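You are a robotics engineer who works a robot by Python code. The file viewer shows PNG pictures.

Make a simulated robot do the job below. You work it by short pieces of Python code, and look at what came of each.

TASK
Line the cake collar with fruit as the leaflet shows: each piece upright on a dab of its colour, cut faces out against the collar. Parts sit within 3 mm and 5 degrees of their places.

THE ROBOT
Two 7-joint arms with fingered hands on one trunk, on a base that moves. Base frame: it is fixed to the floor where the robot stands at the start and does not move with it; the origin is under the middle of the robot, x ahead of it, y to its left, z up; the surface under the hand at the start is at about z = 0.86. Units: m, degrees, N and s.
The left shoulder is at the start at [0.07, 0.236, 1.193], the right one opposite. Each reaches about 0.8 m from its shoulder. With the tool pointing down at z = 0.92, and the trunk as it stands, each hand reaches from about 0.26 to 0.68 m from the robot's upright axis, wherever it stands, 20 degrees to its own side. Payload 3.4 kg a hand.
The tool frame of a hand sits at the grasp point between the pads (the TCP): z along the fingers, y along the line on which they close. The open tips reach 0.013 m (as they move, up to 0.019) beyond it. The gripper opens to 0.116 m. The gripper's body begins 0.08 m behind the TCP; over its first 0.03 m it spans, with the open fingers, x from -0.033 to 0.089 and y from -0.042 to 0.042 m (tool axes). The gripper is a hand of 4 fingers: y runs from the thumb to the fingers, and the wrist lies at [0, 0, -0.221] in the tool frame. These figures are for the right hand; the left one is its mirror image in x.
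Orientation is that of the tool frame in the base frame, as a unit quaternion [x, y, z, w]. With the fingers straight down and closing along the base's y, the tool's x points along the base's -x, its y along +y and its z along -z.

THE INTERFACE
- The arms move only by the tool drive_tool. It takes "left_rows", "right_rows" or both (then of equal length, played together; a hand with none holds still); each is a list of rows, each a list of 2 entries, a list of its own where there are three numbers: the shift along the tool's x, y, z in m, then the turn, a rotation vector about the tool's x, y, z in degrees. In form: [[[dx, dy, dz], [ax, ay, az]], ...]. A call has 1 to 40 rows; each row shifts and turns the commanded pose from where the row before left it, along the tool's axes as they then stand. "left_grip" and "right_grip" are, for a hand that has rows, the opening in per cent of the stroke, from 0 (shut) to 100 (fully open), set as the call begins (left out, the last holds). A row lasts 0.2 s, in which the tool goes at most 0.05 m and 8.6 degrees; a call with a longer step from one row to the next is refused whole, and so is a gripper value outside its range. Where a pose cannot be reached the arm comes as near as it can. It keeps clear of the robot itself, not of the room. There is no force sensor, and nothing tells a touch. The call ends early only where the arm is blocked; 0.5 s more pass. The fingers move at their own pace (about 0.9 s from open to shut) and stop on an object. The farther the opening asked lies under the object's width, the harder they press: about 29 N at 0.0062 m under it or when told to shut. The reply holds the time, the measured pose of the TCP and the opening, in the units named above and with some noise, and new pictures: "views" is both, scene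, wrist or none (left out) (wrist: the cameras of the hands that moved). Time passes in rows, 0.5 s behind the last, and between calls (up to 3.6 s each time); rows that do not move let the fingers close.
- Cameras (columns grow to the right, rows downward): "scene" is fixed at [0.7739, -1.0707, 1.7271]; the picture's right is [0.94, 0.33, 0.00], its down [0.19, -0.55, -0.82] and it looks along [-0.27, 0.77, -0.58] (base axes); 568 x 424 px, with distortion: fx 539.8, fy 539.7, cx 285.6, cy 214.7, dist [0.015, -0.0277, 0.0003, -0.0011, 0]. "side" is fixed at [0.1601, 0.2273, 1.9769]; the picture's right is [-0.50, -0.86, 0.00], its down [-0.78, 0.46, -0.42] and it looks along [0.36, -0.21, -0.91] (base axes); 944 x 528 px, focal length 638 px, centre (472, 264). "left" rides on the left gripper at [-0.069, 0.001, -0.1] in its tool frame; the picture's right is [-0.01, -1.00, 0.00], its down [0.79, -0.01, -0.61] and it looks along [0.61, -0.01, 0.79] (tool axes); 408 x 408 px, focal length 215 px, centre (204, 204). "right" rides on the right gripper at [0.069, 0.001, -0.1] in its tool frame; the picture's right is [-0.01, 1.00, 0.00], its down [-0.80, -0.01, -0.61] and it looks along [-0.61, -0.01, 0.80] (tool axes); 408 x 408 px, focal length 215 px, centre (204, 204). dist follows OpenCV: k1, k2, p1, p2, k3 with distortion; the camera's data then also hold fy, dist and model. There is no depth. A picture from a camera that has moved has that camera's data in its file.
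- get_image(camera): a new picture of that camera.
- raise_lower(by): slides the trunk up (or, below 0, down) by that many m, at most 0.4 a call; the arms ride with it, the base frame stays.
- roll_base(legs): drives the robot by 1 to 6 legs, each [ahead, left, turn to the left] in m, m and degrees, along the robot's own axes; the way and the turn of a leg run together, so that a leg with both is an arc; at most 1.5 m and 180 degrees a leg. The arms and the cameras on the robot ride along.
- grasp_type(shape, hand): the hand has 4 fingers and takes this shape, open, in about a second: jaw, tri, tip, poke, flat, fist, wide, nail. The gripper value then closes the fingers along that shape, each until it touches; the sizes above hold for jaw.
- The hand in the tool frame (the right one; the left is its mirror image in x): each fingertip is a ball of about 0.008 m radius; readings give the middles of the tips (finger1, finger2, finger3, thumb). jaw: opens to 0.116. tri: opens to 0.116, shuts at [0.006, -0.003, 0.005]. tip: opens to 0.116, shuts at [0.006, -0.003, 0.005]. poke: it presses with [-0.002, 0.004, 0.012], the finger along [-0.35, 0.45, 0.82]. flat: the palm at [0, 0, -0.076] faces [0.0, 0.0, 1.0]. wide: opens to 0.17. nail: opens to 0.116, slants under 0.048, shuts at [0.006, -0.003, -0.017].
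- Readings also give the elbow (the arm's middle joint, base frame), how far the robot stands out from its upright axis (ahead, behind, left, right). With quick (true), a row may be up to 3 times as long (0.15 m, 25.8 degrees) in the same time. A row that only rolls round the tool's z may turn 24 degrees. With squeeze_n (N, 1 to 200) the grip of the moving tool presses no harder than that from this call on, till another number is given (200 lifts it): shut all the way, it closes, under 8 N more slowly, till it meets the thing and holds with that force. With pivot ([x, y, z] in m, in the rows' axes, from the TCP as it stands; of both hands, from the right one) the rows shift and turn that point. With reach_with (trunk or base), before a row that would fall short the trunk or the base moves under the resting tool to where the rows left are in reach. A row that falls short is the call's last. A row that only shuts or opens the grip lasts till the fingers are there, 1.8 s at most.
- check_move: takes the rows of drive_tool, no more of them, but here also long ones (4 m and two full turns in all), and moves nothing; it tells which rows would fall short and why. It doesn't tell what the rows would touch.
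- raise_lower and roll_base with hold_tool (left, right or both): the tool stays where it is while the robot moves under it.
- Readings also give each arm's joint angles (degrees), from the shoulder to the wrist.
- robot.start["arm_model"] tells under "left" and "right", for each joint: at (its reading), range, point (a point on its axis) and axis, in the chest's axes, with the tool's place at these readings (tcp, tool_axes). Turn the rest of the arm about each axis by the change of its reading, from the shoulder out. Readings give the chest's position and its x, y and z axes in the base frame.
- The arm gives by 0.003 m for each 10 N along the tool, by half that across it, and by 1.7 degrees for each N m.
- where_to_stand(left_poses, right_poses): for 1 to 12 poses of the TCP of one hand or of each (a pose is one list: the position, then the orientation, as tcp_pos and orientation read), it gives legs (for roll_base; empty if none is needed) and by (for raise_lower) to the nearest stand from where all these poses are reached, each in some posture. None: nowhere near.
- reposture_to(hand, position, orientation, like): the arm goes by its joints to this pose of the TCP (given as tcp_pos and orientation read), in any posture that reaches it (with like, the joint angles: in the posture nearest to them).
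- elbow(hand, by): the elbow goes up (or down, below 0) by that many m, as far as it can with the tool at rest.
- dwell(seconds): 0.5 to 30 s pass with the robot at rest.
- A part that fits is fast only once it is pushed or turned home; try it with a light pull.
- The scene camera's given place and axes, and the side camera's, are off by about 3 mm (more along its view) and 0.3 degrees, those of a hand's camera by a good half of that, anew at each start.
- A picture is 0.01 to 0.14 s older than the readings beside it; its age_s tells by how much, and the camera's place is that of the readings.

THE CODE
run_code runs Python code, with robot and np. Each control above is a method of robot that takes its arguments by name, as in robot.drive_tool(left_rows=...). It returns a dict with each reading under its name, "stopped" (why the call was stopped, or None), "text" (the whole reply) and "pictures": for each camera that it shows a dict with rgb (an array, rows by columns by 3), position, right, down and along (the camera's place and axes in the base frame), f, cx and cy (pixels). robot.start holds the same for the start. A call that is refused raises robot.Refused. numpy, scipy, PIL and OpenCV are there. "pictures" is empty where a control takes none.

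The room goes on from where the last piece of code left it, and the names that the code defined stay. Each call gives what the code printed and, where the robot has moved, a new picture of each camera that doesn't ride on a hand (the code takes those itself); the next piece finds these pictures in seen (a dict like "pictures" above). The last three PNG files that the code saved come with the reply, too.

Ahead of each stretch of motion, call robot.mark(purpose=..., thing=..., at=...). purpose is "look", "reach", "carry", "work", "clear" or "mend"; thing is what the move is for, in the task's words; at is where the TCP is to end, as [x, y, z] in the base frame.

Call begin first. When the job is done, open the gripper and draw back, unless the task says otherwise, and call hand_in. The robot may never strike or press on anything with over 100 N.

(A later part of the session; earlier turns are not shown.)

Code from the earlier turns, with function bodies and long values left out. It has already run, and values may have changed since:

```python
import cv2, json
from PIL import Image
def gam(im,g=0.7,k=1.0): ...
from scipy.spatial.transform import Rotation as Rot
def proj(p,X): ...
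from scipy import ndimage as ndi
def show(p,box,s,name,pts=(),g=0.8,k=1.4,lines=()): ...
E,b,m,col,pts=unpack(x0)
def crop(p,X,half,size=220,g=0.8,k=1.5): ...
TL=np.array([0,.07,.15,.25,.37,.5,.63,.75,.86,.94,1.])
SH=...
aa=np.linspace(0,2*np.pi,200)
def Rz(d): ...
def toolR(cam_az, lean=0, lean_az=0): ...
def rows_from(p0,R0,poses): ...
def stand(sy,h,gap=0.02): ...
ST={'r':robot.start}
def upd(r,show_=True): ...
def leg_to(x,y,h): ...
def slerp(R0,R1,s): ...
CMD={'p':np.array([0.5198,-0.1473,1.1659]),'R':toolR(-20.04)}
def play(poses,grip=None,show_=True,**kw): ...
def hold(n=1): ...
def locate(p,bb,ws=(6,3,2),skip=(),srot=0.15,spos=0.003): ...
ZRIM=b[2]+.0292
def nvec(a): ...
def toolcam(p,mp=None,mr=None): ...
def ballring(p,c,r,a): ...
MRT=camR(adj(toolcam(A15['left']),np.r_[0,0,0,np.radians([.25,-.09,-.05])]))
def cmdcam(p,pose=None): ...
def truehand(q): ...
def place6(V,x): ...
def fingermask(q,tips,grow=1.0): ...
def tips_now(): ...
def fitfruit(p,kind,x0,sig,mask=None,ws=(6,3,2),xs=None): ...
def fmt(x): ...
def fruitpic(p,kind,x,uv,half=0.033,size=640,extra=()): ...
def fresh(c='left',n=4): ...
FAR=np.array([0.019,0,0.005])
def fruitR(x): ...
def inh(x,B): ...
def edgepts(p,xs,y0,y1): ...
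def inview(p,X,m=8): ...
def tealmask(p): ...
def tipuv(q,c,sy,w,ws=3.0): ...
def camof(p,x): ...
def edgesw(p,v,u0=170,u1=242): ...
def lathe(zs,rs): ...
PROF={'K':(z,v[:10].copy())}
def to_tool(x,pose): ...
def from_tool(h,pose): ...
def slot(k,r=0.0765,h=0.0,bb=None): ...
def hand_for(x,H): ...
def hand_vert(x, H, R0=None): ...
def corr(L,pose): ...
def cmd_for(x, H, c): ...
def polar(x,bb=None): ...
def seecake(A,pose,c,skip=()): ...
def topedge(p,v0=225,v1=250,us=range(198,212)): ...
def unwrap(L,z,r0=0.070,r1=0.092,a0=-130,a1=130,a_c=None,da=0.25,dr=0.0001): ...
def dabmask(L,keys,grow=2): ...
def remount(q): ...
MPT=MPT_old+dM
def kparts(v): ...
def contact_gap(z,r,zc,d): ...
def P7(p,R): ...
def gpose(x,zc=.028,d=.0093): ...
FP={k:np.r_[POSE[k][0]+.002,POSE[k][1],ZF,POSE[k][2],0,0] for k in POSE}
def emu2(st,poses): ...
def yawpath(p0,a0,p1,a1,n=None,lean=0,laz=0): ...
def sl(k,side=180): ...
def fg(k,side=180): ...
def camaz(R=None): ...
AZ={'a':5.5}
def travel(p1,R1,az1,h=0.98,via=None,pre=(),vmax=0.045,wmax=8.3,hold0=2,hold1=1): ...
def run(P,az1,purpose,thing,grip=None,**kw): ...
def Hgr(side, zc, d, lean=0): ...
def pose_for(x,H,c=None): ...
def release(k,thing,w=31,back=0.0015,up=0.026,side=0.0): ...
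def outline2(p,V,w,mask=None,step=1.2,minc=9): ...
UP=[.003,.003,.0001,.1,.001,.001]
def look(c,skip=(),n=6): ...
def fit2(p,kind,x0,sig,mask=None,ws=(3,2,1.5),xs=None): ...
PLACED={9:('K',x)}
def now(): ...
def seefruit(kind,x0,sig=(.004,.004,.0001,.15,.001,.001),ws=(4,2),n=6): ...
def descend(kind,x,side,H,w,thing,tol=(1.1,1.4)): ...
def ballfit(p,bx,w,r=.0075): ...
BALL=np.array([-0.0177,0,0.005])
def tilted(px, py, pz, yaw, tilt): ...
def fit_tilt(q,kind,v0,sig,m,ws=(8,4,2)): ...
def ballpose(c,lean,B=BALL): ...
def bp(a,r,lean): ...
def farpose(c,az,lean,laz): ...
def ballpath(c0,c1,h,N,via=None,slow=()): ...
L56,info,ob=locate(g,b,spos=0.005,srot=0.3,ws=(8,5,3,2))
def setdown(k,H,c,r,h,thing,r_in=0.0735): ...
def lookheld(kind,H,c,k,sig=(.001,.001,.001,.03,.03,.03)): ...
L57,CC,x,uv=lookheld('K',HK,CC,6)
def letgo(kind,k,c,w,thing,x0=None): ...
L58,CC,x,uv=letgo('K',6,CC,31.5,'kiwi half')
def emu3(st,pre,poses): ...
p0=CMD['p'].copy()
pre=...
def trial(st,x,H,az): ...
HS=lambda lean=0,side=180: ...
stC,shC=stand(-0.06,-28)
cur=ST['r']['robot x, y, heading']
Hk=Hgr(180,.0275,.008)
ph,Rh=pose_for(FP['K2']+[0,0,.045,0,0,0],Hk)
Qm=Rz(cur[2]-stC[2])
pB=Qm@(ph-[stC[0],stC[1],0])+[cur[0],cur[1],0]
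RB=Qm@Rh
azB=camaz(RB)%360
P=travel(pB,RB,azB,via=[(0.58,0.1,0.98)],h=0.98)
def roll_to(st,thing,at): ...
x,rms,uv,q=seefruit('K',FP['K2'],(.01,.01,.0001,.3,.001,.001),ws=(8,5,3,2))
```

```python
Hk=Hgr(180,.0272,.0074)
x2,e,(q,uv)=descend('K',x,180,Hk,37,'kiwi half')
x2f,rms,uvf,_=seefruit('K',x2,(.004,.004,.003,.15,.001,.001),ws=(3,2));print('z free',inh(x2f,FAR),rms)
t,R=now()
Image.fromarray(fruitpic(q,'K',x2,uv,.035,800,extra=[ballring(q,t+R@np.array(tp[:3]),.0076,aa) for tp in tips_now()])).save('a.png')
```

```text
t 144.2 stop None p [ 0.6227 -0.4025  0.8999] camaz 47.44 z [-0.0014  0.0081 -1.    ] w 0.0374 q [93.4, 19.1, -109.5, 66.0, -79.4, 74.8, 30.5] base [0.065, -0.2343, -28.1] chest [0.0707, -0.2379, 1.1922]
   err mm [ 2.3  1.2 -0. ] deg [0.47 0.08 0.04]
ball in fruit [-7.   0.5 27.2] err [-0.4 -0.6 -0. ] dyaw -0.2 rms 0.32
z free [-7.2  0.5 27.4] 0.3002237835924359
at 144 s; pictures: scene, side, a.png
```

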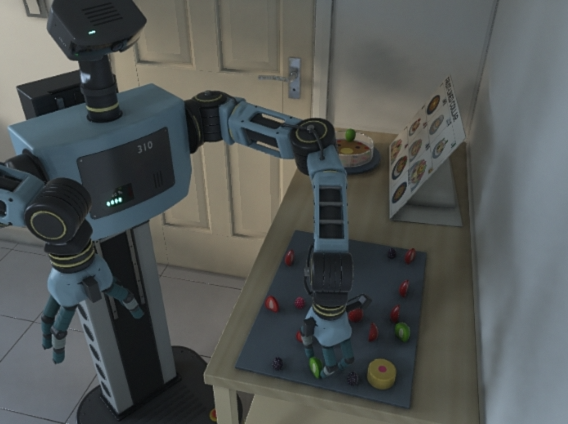

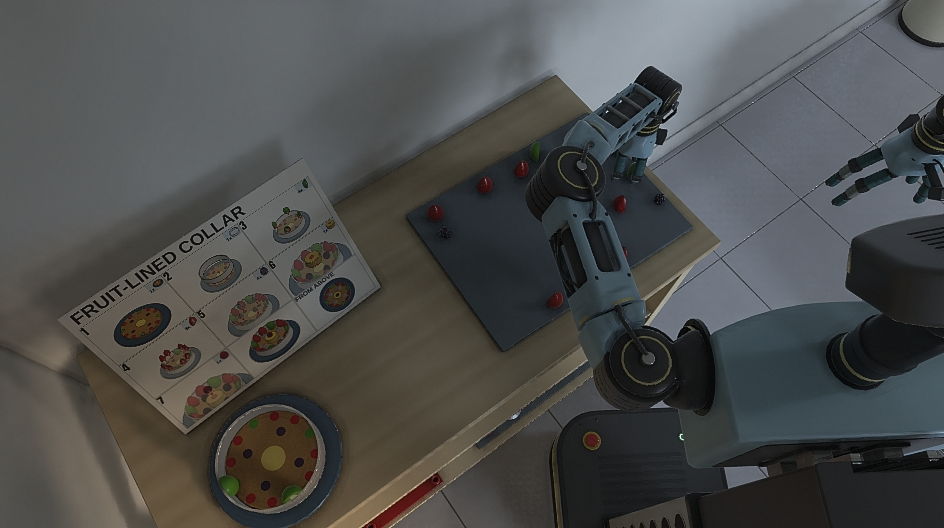

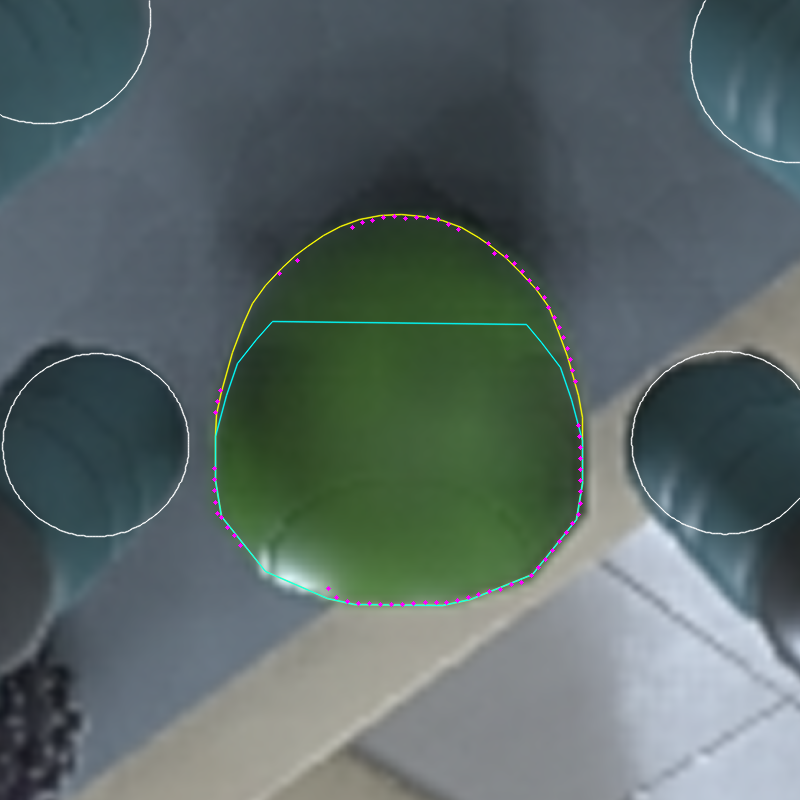

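```python
def pinch(kind,x2,B,w,thing):
    robot.mark(purpose='reach',thing=thing,at=[float(v) for v in CMD['p']])
    play(hold(1),grip=w/1.16)
    x3,rms,uv,q=seefruit(kind,x2,(.002,.002,.0003,.1,.05,.05),ws=(3,2))
    dR=np.degrees(Rot.from_matrix(fruitR(x2).T@fruitR(x3)).as_rotvec());T=np.array(tips_now())[:,1]*1000
    print('pinched',inh(x2,B),'->',inh(x3,B),'rot',dR.round(1),'rms %.2f n %d'%(rms,len(uv)),'gaps near %.1f far %.1f'%(T[0]-T[3]-16,T[1]-T[2]-16))
    ok=len(uv)>25 and rms<.7 and np.linalg.norm(inh(x2,B)-inh(x3,B))<2.5 and np.linalg.norm(dR)<6
    return x3,ok,(q,uv)
def carry_to(kind,k,H,az1,thing,h=0.982,hov=0.040,r=0.0715,via=[(0.575,0.05,0.982)]):
    global CC
    p1,R1=pose_for(slot(k,r,hov),H,CC);az1=az1+((camaz(R1)-az1+180)%360-180)
    P=travel(p1,R1,az1,h=h,via=via,pre=[(CMD['p']+[0,0,.004],CMD['R'])],vmax=.044)
    run(P,az1,'carry',thing)
    A=fresh('left',8);pose=now();g=cmdcam(A,(pose[0]+CC[0],pose[1]));L,info,ob=locate(g,b,spos=0.005,srot=0.3,ws=(9,5,3,2));CC=corr(L,pose)
    print('corr',(CC[0]*1000).round(1),np.degrees(Rot.from_matrix(CC[1]).as_rotvec()).round(2),'rms %.2f'%info['rms'],len(ob))
    m=fingermask(L,tips_now(),1);x0=from_tool(H,truehand(L));x,rms,uv=fit2(L,kind,x0,[.001,.001,.001,.04,.04,.04],m);print(polar(x0),'->',polar(x),round(rms,2),len(uv))
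    return L,x0,x,uv,ob
x3,ok,(q,uv)=pinch('K',x2,FAR,20.5,'kiwi half');im0=fruitpic(q,'K',x3,uv,.03,612)
if ok:
    HK=to_tool(x3,now());CC=(np.array([-.002,-.002,.003]),np.eye(3))
    L,x0,x,uv,ob=carry_to('K',0,HK,95,'kiwi half')
    Image.fromarray(np.hstack([im0,fruitpic(L,'K',x,uv,.03,612),show(L,(0,0,408,408),1.5,None,pts=[np.concatenate([u for k,u in ob])])])).save('a.png')
else: Image.fromarray(im0).save('a.png')
```

```text
t 149.3 stop None p [ 0.6229 -0.4025  0.9001] camaz 47.65 z [-0.0006  0.0063 -1.    ] w 0.0264 q [93.4, 19.2, -109.5, 66.0, -79.5, 74.8, 30.5] base [0.065, -0.2343, -28.1] chest [0.0706, -0.2378, 1.1922]
   err mm [2.5 1.2 0.2] deg [0.36 0.04 0.25]
pinched [-7.   0.5 27.2] -> [-7.2 -0.5 27.2] rot [-0.4 -0.9  1.1] rms 0.24 n 48 gaps near 22.0 far 25.7
t 156.5 stop None p [0.4627 0.3887 0.9598] camaz 94.79 z [ 0.0064  0.0158 -0.9999] w 0.0264 q [101.2, 131.1, -91.4, 74.0, -99.6, 93.8, -24.6] base [0.065, -0.2343, -28.1] chest [0.0695, -0.2349, 1.1931]
   err mm [0.2 0.5 2.1] deg [-0.02 -0.04  0.23]
corr [-1.3 -0.2  3.8] [-0.11  0.07  0.17] rms 0.18 11
o0 r 69.8 t 0.9 h 40.8 dyaw 0.2 tilt out -0.1 side 0.1 -> o0 r 69.8 t 1.1 h 41.3 dyaw -0.0 tilt out -0.8 side 0.5 0.11 103
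at 157 s; pictures: scene, side, a.png
```

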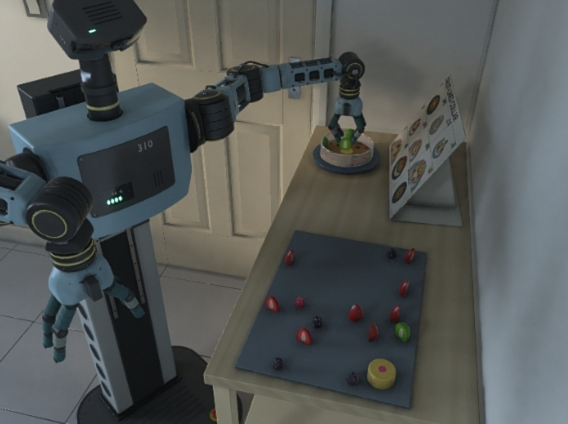

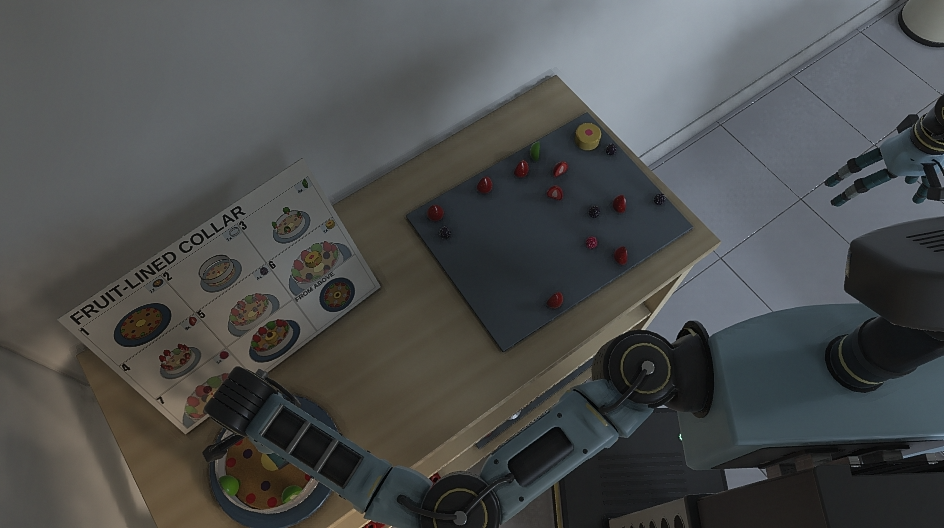

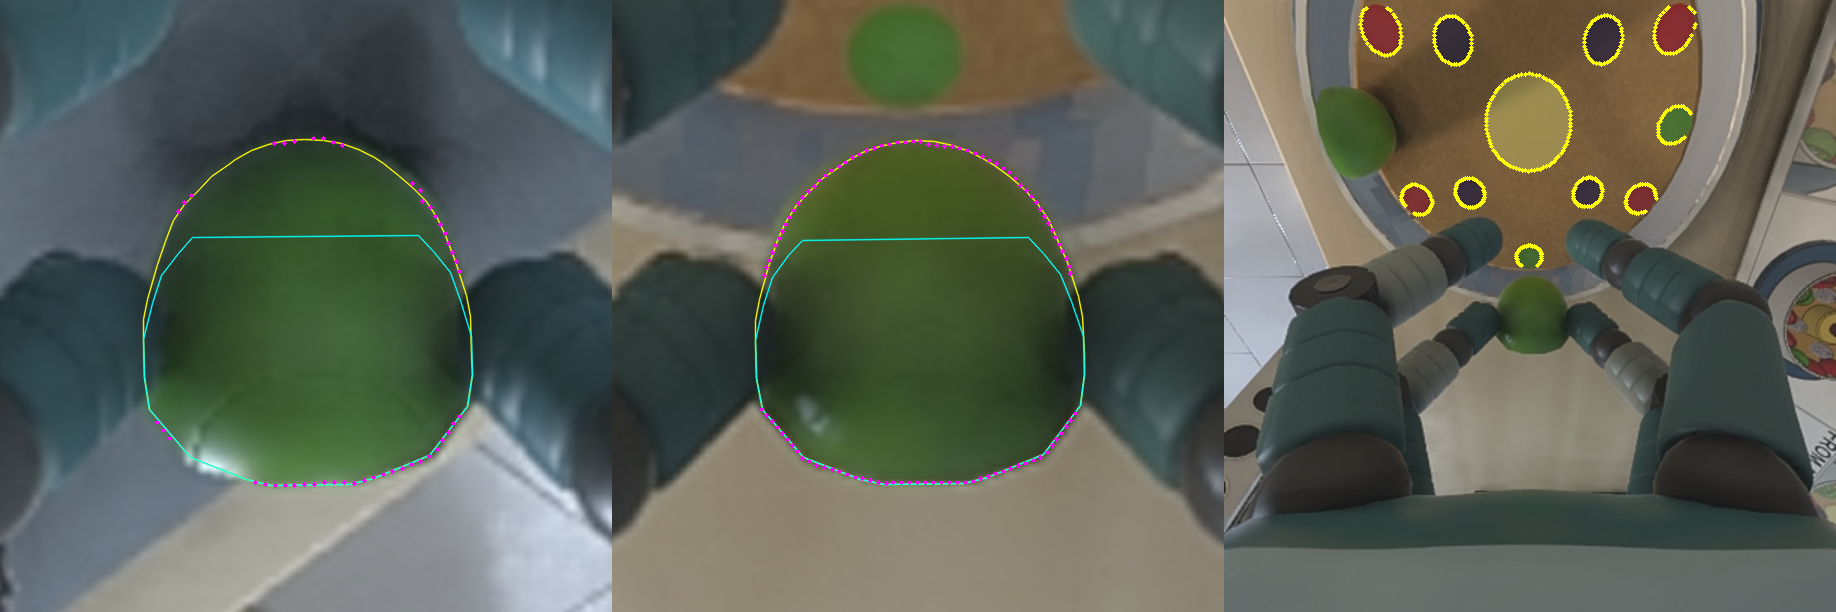

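```python
L59=L;HK=to_tool((x+x0)/2,truehand(L))
Image.fromarray(np.vstack([unwrap(L59,ZRIM,a_c=slot(0)[3],a0=-150,a1=150,da=.2),unwrap(L56,ZRIM,a_c=slot(6)[3],a0=-150,a1=150,da=.2),unwrap(L58,ZRIM,a_c=slot(6)[3],a0=-150,a1=150,da=.2)])).save('a.png')
x9_,rms,uv9=fit2(L59,'K',PLACED[9][1],UP,None);print('first kiwi',polar(x9_),rms)
```

```text
first kiwi o9 r 76.2 t 0.1 h 0.1 dyaw 1.8 tilt out 0.0 side 0.0 0.4010339342010667
at 157 s; pictures: a.png
```

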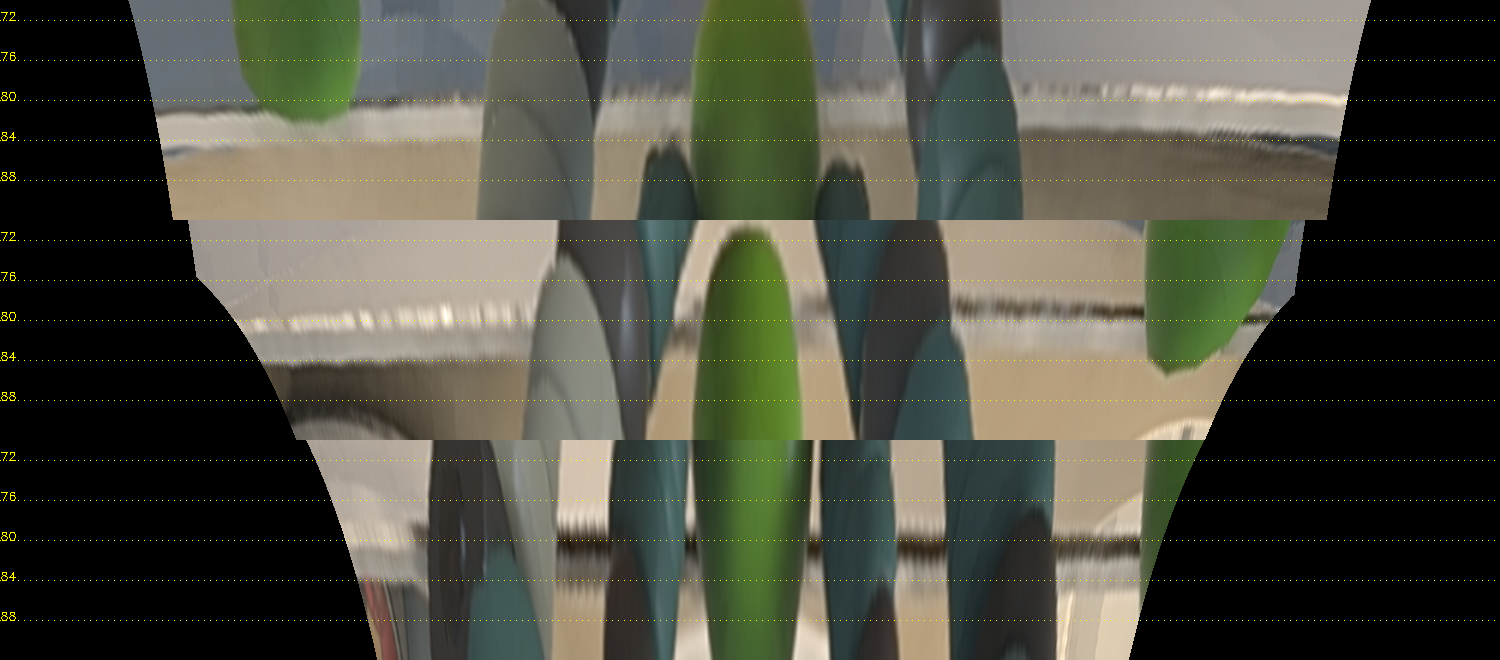

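```python
def slot(k,r=0.0765,h=0.0,bb=None,back=0.0,t=0.0):
    bb=b if bb is None else bb
    a=bb[3]+np.radians(30*k);t_=np.array([-np.sin(a),np.cos(a)])
    return np.r_[bb[:2]+r*np.array([np.cos(a),np.sin(a)])+t*t_,bb[2]+h,a,-np.radians(back)*t_]
def setdown(k,H,c,r,h,thing,r_in=0.0735,back=0.0,t=0.0):
    pa,Ra=pose_for(slot(k,r_in,0.012,back=back,t=t),H,c);pb,Rb=pose_for(slot(k,r-.0003,h+0.003,back=back,t=t),H,c);p1,R1=pose_for(slot(k,r,h,back=back,t=t),H,c)
    p0,R0=now()
    P=[(p0+(pa-p0)*.35,slerp(R0,Ra,.6)),(pa,Ra),((pa+2*pb)/3,Rb),(pb,Rb),((pb+2*p1)/3,R1),(p1,R1)]
    run(P,AZ['a']+((camaz(R1)-AZ['a']+180)%360-180),'carry',thing)
def pol(x):
    d=x[:2]-b[:2];a=np.arctan2(d[1],d[0]);k=int(np.round(np.degrees(a-b[3])/30))%12;n_=nvec(b[3]+np.radians(30*k));return d@n_[:2]*1000,d@np.array([-n_[1],n_[0]])*1000,(x[2]-b[2])*1000
setdown(0,HK,CC,0.0768,0.0000,'kiwi half',back=3)
La,CC,x,uv=lookheld('K',HK,CC,0);ims=[fruitpic(La,'K',x,uv,.03,700)]
r_,t_,h_=pol(x)
if 75.6<r_<78.5 and abs(t_)<1.5 and h_<1.6:
    Lb,CC,x,uv=letgo('K',0,CC,31,'kiwi half');ims.append(fruitpic(Lb,'K',x,uv,.03,700))
Image.fromarray(np.hstack(ims)).save('a.png')
```

```text
t 160.5 stop None p [0.4631 0.3833 0.9181] camaz 94.77 z [ 0.0152 -0.0248 -0.9996] w 0.0264 q [105.2, 131.3, -98.5, 72.0, -98.6, 89.7, -25.8] base [0.065, -0.2343, -28.1] chest [0.0685, -0.2356, 1.1915]
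   err mm [1.1 0.7 2.7] deg [ 0.26 -0.06  0.28]
corr [-0.31 -0.54  4.12] [ 0.06 -0.05  0.17] rms 0.20 10
o0 r 77.2 t 1.1 h 0.3 dyaw -0.0 tilt out -2.9 side -0.1 -> o0 r 75.6 t 1.1 h 0.9 dyaw -0.1 tilt out -0.6 side 0.0 0.23
at 161 s; pictures: scene, side, a.png
```

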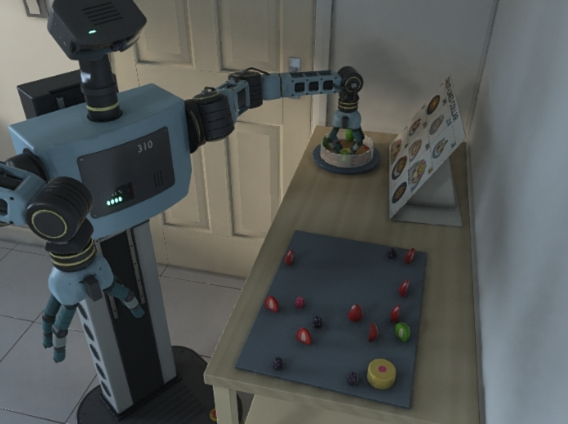

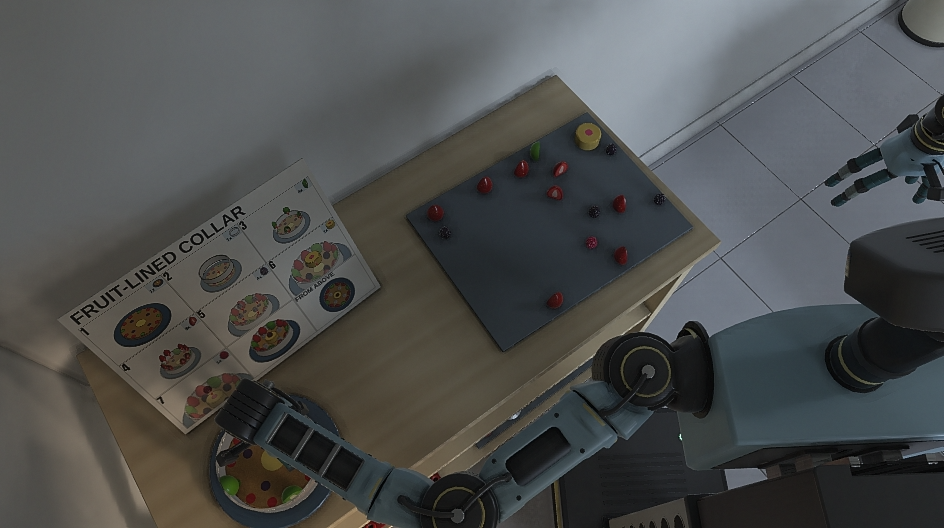

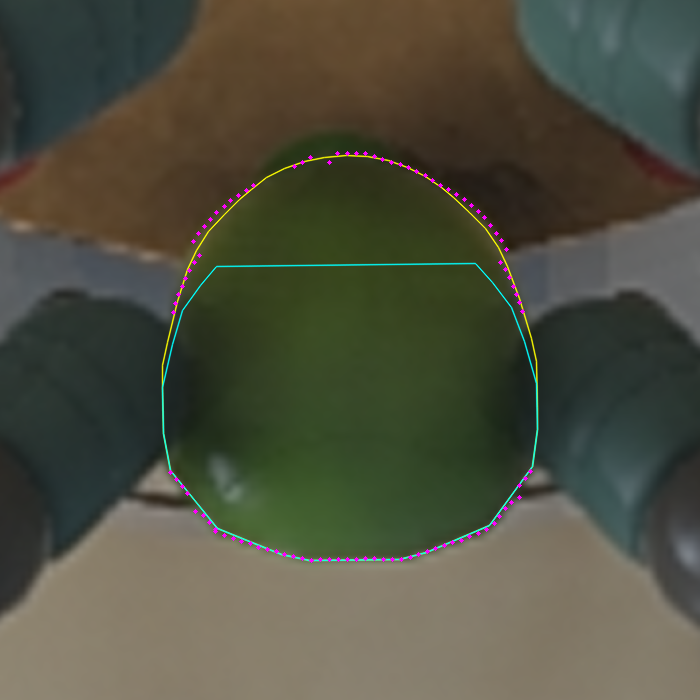

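```python
Lb,CC,x,uv=letgo('K',0,CC,31,'kiwi half');im0=fruitpic(Lb,'K',x,uv,.03,612)
def goto(kind,key,H,az1,thing,hov=0.035,via=[(0.575,0.05,0.982)],h=0.982,off=(-.002,-.002)):
    x0=FP[key]+[off[0],off[1],0,0,0,0]
    p1,R1=pose_for(x0+[0,0,hov,0,0,0],H);az1=az1+((camaz(R1)-az1+180)%360-180)
    run(travel(p1,R1,az1,h=h,via=via),az1,'reach',thing)
    x,rms,uv,q=seefruit(kind,x0,(.01,.01,.0001,.3,.001,.001),ws=(8,5,3,2));print(fmt(x0),'->',fmt(x),'rms %.2f'%rms,len(uv));return x,q,uv
r_,t_,h_=pol(x)
if 75.3<r_<79.2 and abs(t_)<2:
    x,q,uv=goto('K','K1',Hk,57,'kiwi half')
    Image.fromarray(np.hstack([im0,fruitpic(q,'K',x,uv,.028,612),show(q,(0,0,408,408),1.5,None)])).save('a.png')
else: Image.fromarray(im0).save('a.png')
```

```text
t 161.9 stop None p [0.4639 0.3832 0.9181] camaz 94.77 z [ 0.0152 -0.0248 -0.9996] w 0.0309 q [105.2, 131.3, -98.6, 72.0, -98.6, 89.6, -25.8] base [0.065, -0.2343, -28.1] chest [0.0686, -0.2354, 1.1914]
   err mm [1.9 0.6 2.7] deg [ 0.26 -0.06  0.28]
corr [-0.07 -0.47  3.47] [ 0.19 -0.06  0.18] rms 0.21 12
upright o0 r 76.1 t 0.8 h 0.0 dyaw 0.4 tilt out 0.0 side -0.0 0.3
free    o0 r 75.5 t 0.9 h 0.3 dyaw 0.2 tilt out 0.8 side -0.2 0.27
t 166.8 stop None p [ 0.7626 -0.2589  0.9354] camaz 56.72 z [ 0.0045  0.0001 -1.    ] w 0.031 q [88.9, 30.7, -95.8, 44.8, -86.3, 84.6, 8.8] base [0.0649, -0.2343, -28.1] chest [0.0708, -0.2367, 1.1924]
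   err mm [ 1.6 -0.7  0.5] deg [ 0.01 -0.26  0.12]
[ 746.5 -280.2  867.7] yaw 236.6 tilt [0. 0.] -> [ 746.1 -277.4  867.7] yaw 236.1 tilt [-0. -0.] rms 0.43 84
at 167 s; pictures: scene, side, a.png
```

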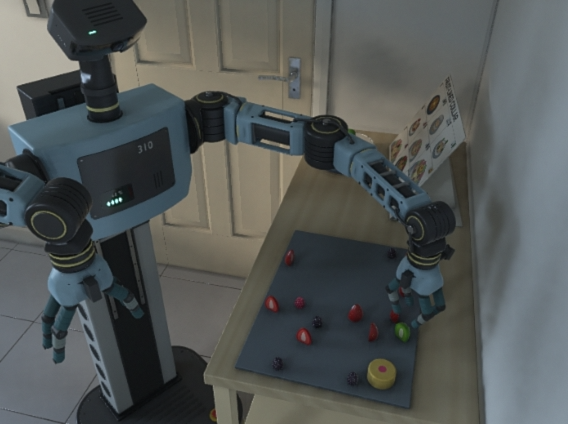

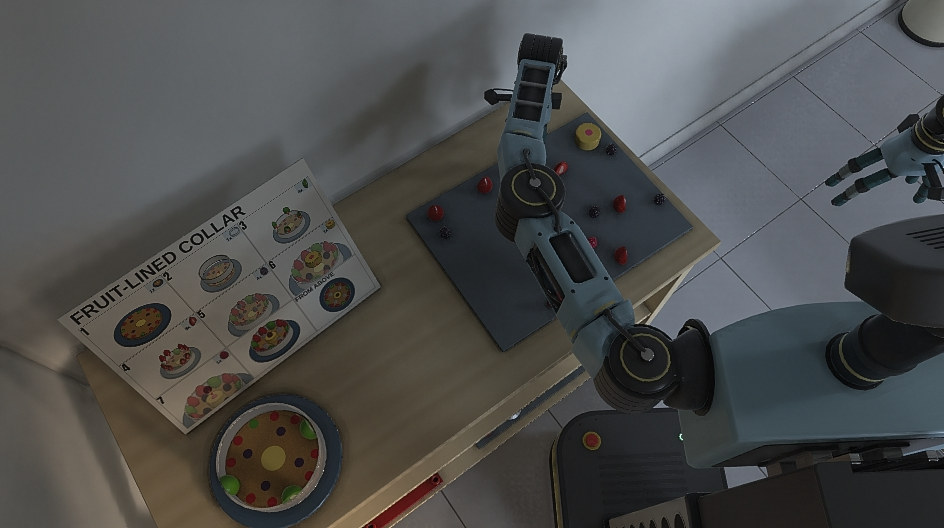

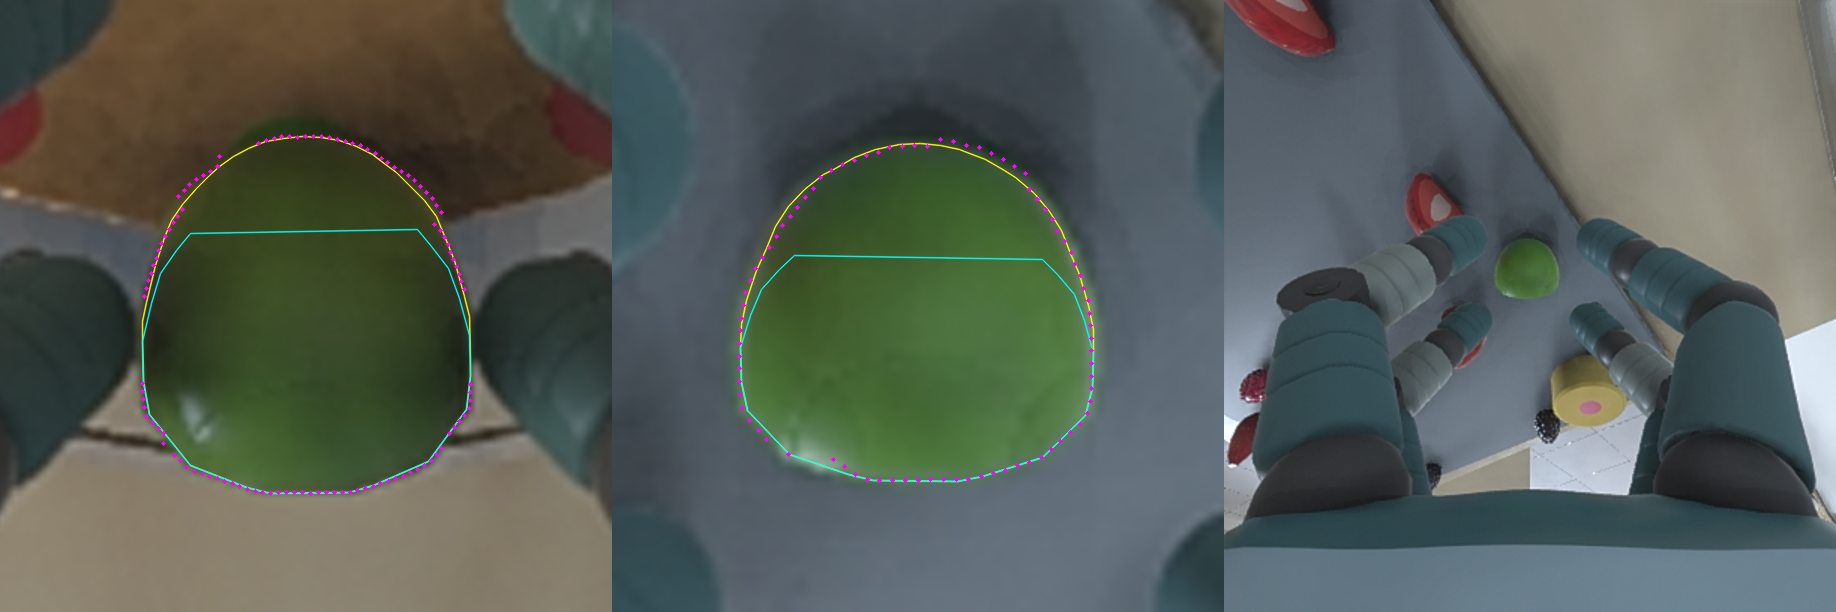

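```python
q60=cmdcam(fresh('left',16));xK1=x.copy()
def planeview(p,xp,y0=-.075,y1=.075,z0=-.06,z1=.02,s=10000):
    qq=toolcam(p,MPT,MRT);yy,zz=np.meshgrid(np.arange(y1,y0,-1/s),np.arange(z0,z1,1/s));u=proj(qq,np.c_[np.full(yy.size,xp),yy.ravel(),zz.ravel()])
    im=np.stack([ndi.map_coordinates(p['f32'][...,j],[u[:,1]-.5,u[:,0]-.5],order=3) for j in range(3)],-1).reshape(*yy.shape,3);im=gam(im.clip(0,255),.7,1.7).copy()
    for y in np.arange(-.07,.071,.01): im[::6,int((y1-y)*s)]=(255,255,0);cv2.putText(im,'%d'%round(y*1000),(int((y1-y)*s),12),0,.4,(255,255,0),1)
    for z in np.arange(-.05,.011,.01): im[int((z-z0)*s),::6]=(255,255,0);cv2.putText(im,'%d'%round(z*1000),(0,int((z-z0)*s)),0,.4,(255,255,0),1)
    return im
Image.fromarray(planeview(q60,.019)).save('a.png');Image.fromarray(planeview(q60,-.0177)).save('b.png')
xs2,rms,uv,sd=fitfruit(q60,'S',FP['S2']+[-.002,0,0,0,0,0],[.005,.005,.0001,.15,.001,.001],fingermask(q60,tips_now(),1),ws=(6,4,2));print(fmt(xs2),rms,len(uv))
```

```text
[ 732.3 -225.   867.7] yaw 3.3 tilt [-0. -0.] 0.3290396268668008 47
at 167 s; pictures: a.png, b.png
```

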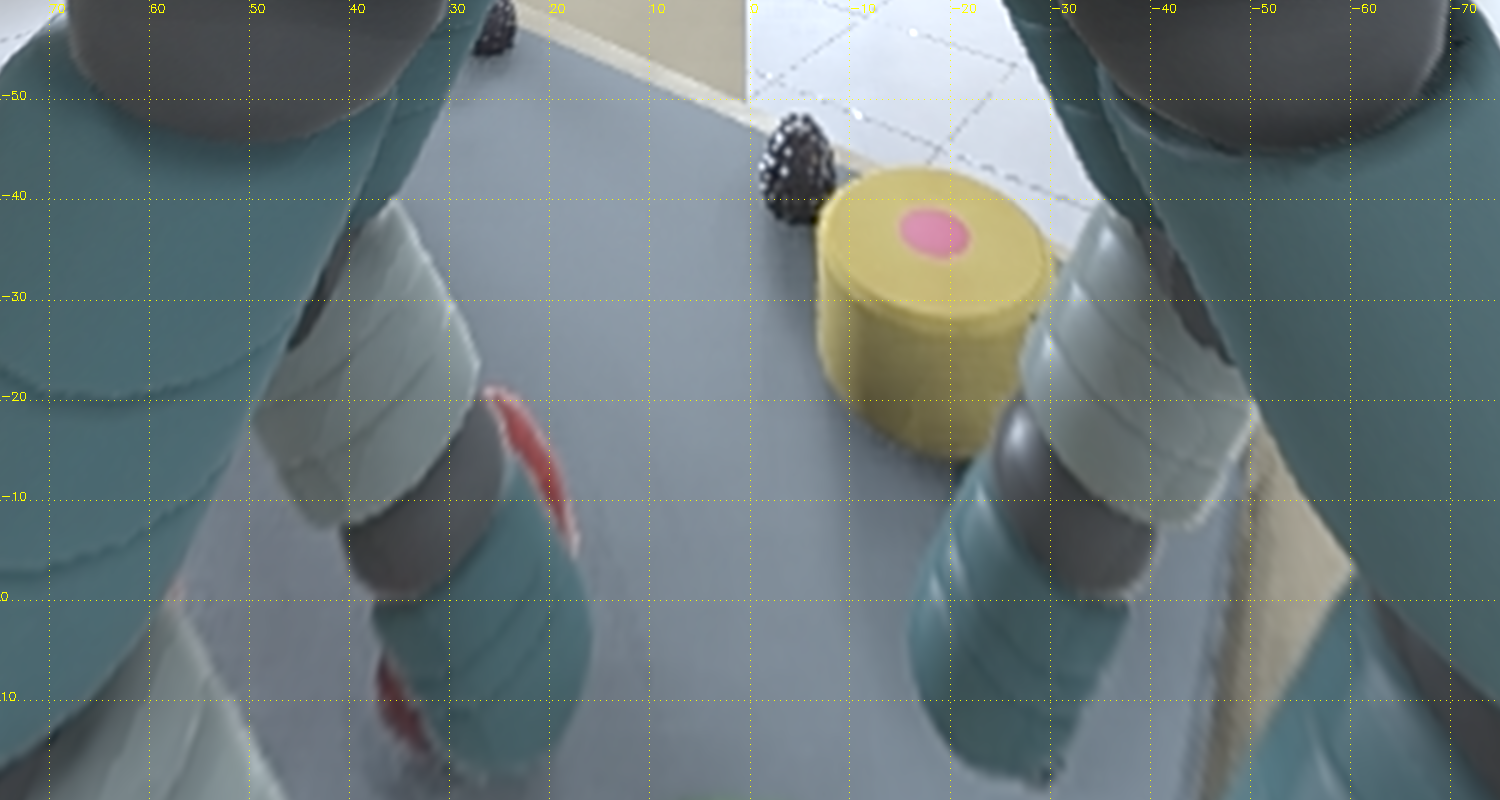

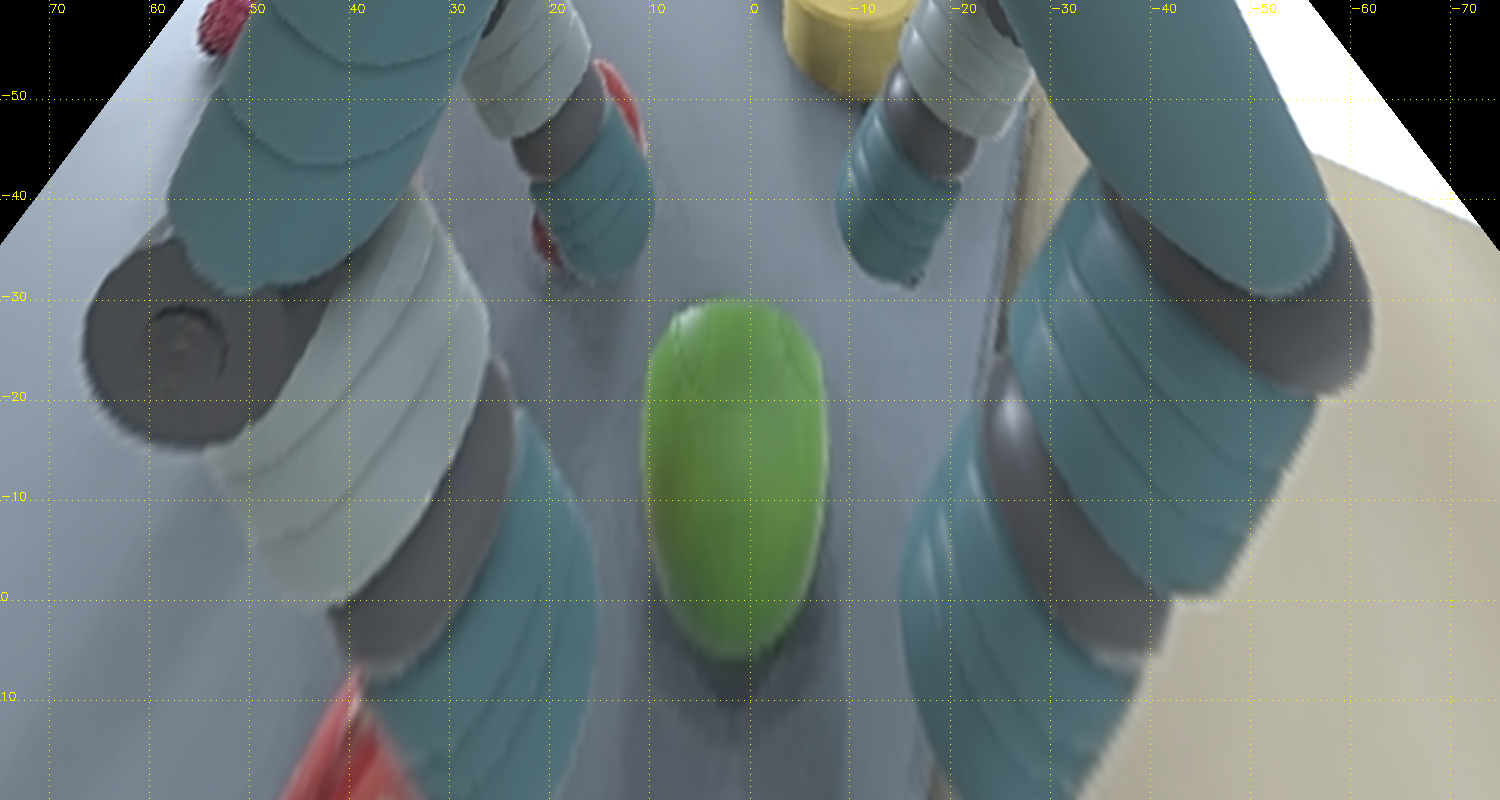

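```python
from scipy.spatial import cKDTree
def cloud(kind,x):
    z,r=PROF[kind];zz=np.arange(0,z[-1]+.01,.6);rr=np.interp(zz,z,r);o=[]
    for zi,ri in zip(zz,rr):
        a=np.linspace(-np.pi/2,np.pi/2,max(4,int(ri*np.pi/.6)));o.append(np.c_[-ri*np.cos(a),ri*np.sin(a),np.full(len(a),zi)])
        y=np.linspace(-ri,ri,max(3,int(ri*2/.8)));o.append(np.c_[0*y,y,np.full(len(y),zi)])
    return place6(np.concatenate(o)*1e-3,x)
def fingerspheres(pose,gn,gf):
    t,R=pose;o=[]
    for bx,g in ((BALL[0],gn),(FAR[0],gf)):
        for sy in (1,-1):
            y=g/2+8;sl=1+ (31-g)*0.004
            pts_=[(y+9*sl*s,5-17*s,7.7+.3*s) for s in np.linspace(0,1,8)]+[(y+9*sl+12*sl*s,-12-22*s,9.2 if s<.85 else 10.5) for s in np.linspace(.25,1,7)]+[(y+3.5,11.3,2.3)]
            for yy,zz,rr in pts_: o.append(np.r_[t+R@np.array([bx,sy*yy*1e-3,zz*1e-3]),rr*1e-3])
    return np.array(o).reshape(4,-1,4)
def clr(pose,gn,gf,tree):
    S=fingerspheres(pose,gn,gf);d=tree.query(S[...,:3].reshape(-1,3))[0].reshape(4,-1)-S[...,3];return (d.min(1)*1000).round(1)
PROF['S']=(TL*SH['S'][0]*1000,SH['S'][2:]*1000);print(PROF['S'])
tr=cKDTree(cloud('S',xs2))
for lean in (0,-5,-10):
    for g in (37,34,26,15):
        print(lean,g,clr(pose_for(xK1,Hgr(180,.0272,.0074,lean)),g,max(g,26),tr))
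```

```text
(array([ 0.    ,  3.0492,  6.534 , 10.8901, 16.1173, 21.7801, 27.4429, 32.6702, 37.4618, 40.9466, 43.5602]), array([ 9.6314, 13.6095, 15.2534, 16.3886, 15.7988, 14.5406, 12.2759,  9.9488,  6.616 ,  2.8428,  0.0137]))
0 37 [ 1.4 54.3 10.4 53.1]
0 34 [ 1.8 52.8 11.1 51.7]
0 26 [ 3.6 49.1 13.1 47.9]
0 15 [ 7.1 44.  13.1 47.9]
-5 37 [ 1.4 54.6 10.4 53.1]
-5 34 [ 2.3 53.2 11.1 51.7]
-5 26 [ 4.4 49.4 13.1 47.9]
-5 15 [ 7.6 44.3 13.1 47.9]
-10 37 [ 1.7 54.9 10.4 53.1]
-10 34 [ 2.7 53.4 11.1 51.7]
-10 26 [ 5.5 49.7 13.1 47.9]
-10 15 [ 8.8 44.5 13.1 47.9]
at 167 s; pictures: none, as the robot has not moved
```

```python
Hk=Hgr(180,.0272,.0076);tK=np.array([-np.sin(xK1[3]),np.cos(xK1[3]),0])
sgn=-np.sign((xs2[:3]-xK1[:3])@tK)
x2,e,(q,uv)=descend('K',xK1+np.r_[sgn*.0007*tK,0,0,0],180,Hk,35,'kiwi half')
print(clr(now(),35,35,tr));dd=inh(x2,FAR);t,R=now()
im0=fruitpic(q,'K',x2,uv,.035,612,extra=[ballring(q,t+R@np.array(tp[:3]),.0076,aa) for tp in tips_now()]);ims=[im0]
if 6<-dd[0]<8.8 and abs(dd[1])<1.8:
    x3,ok,(q,uv)=pinch('K',x2,FAR,20.5,'kiwi half');ims.append(fruitpic(q,'K',x3,uv,.03,612))
    if ok:
        HK=to_tool(x3,now())
        L,x0,x,uv,ob=carry_to('K',3,HK,185,'kiwi half');ims.append(show(L,(0,0,408,408),1.5,None,pts=[np.concatenate([u for k,u in ob]),uv]))
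Image.fromarray(np.hstack(ims)).save('a.png')
```

```text
t 168.8 stop None p [ 0.7637 -0.2542  0.9007] camaz 56.46 z [ 0.0027 -0.0008 -1.    ] w 0.0349 q [85.3, 30.1, -96.1, 43.0, -86.7, 81.0, 7.3] base [0.065, -0.2343, -28.1] chest [0.0708, -0.2364, 1.1924]
   err mm [2.2 1.5 0.8] deg [-0.04 -0.15  0.32]
ball in fruit [-8.8  0.1 27.2] err [ 1.2 -0.1 -0. ] dyaw 0.1 rms 0.28
[ 2.1 54.  11.  52.8]
at 169 s; pictures: scene, side, a.png
```

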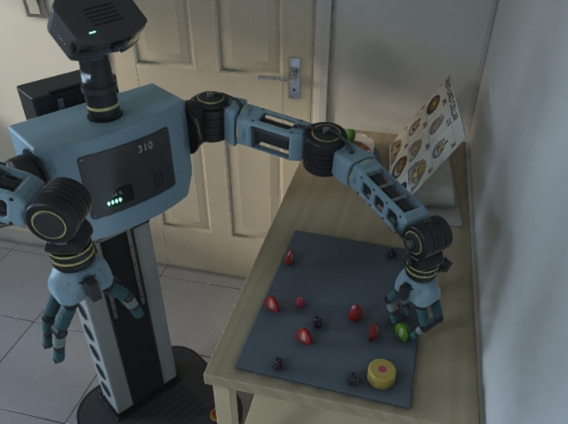

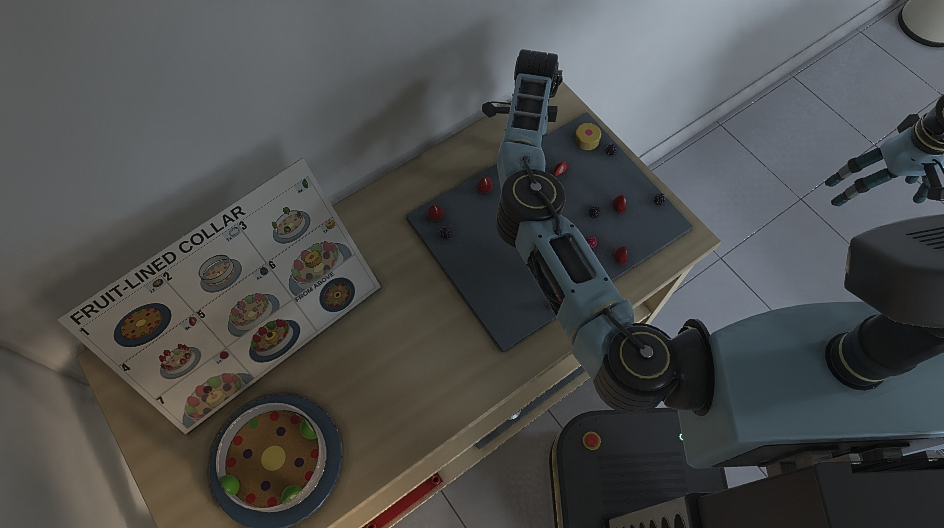

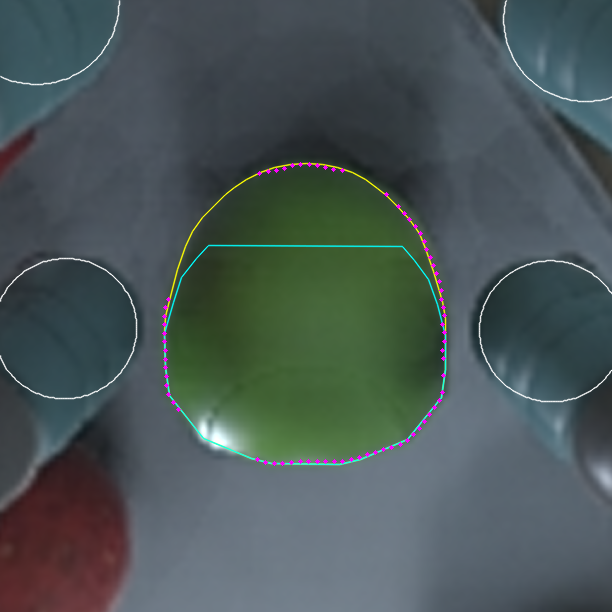

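```python
def nudge(kind,x2,H,B,thing):
    p1,R1=pose_for(x2,H);run([(p1,R1)],AZ['a']+((camaz(R1)-AZ['a']+180)%360-180),'reach',thing,show_=False)
    x,rms,uv,q=seefruit(kind,x2);print('nudged',inh(x,B),'rms %.2f'%rms,len(uv));return x
x2=nudge('K',x2,Hgr(180,.0272,.0074),FAR,'kiwi half');dd=inh(x2,FAR);ims=[]
if 6<-dd[0]<8.7 and abs(dd[1])<1.8:
    x3,ok,(q,uv)=pinch('K',x2,FAR,20.5,'kiwi half');ims.append(fruitpic(q,'K',x3,uv,.03,612))
    if ok:
        HK=to_tool(x3,now())
        L,x0,x,uv,ob=carry_to('K',3,HK,185,'kiwi half');ims.append(show(L,(0,0,408,408),1.5,None,pts=[np.concatenate([u for k,u in ob]),uv]))
        ims.append(fruitpic(L,'K',x,uv,.03,612))
    Image.fromarray(np.hstack(ims)).save('a.png')
```

```text
nudged [-8.   0.4 27.2] rms 0.29 73
t 170.5 stop None p [ 0.763  -0.2567  0.9003] camaz 56.46 z [ 0.0027 -0.0008 -1.    ] w 0.0256 q [85.2, 29.8, -96.1, 42.8, -86.7, 80.9, 7.3] base [0.065, -0.2343, -28.1] chest [0.0708, -0.2366, 1.1924]
   err mm [2.3 0.1 0.4] deg [-0.03 -0.16  0.26]
pinched [-8.   0.4 27.2] -> [-8.6  0.5 27. ] rot [0.9 0.1 2.2] rms 0.40 n 44 gaps near 18.9 far 25.7
t 176.6 stop None p [0.4991 0.438  0.9591] camaz -176.10 z [ 0.0044 -0.0119 -0.9999] w 0.0256 q [100.0, 112.3, -92.7, 40.4, -96.8, 91.5, 50.1] base [0.065, -0.2343, -28.1] chest [0.0694, -0.2351, 1.1931]
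   err mm [-1.   1.   2.4] deg [ 0.24 -0.07 -0.01]
corr [-3.2 -0.5  3.6] [ 0.08 -0.11  0.04] rms 0.19 11
o3 r 68.4 t 0.1 h 40.2 dyaw -0.1 tilt out -0.1 side -0.1 -> o3 r 67.9 t -0.0 h 41.1 dyaw -0.9 tilt out -0.3 side 0.2 0.2 101
at 177 s; pictures: scene, side, a.png
```

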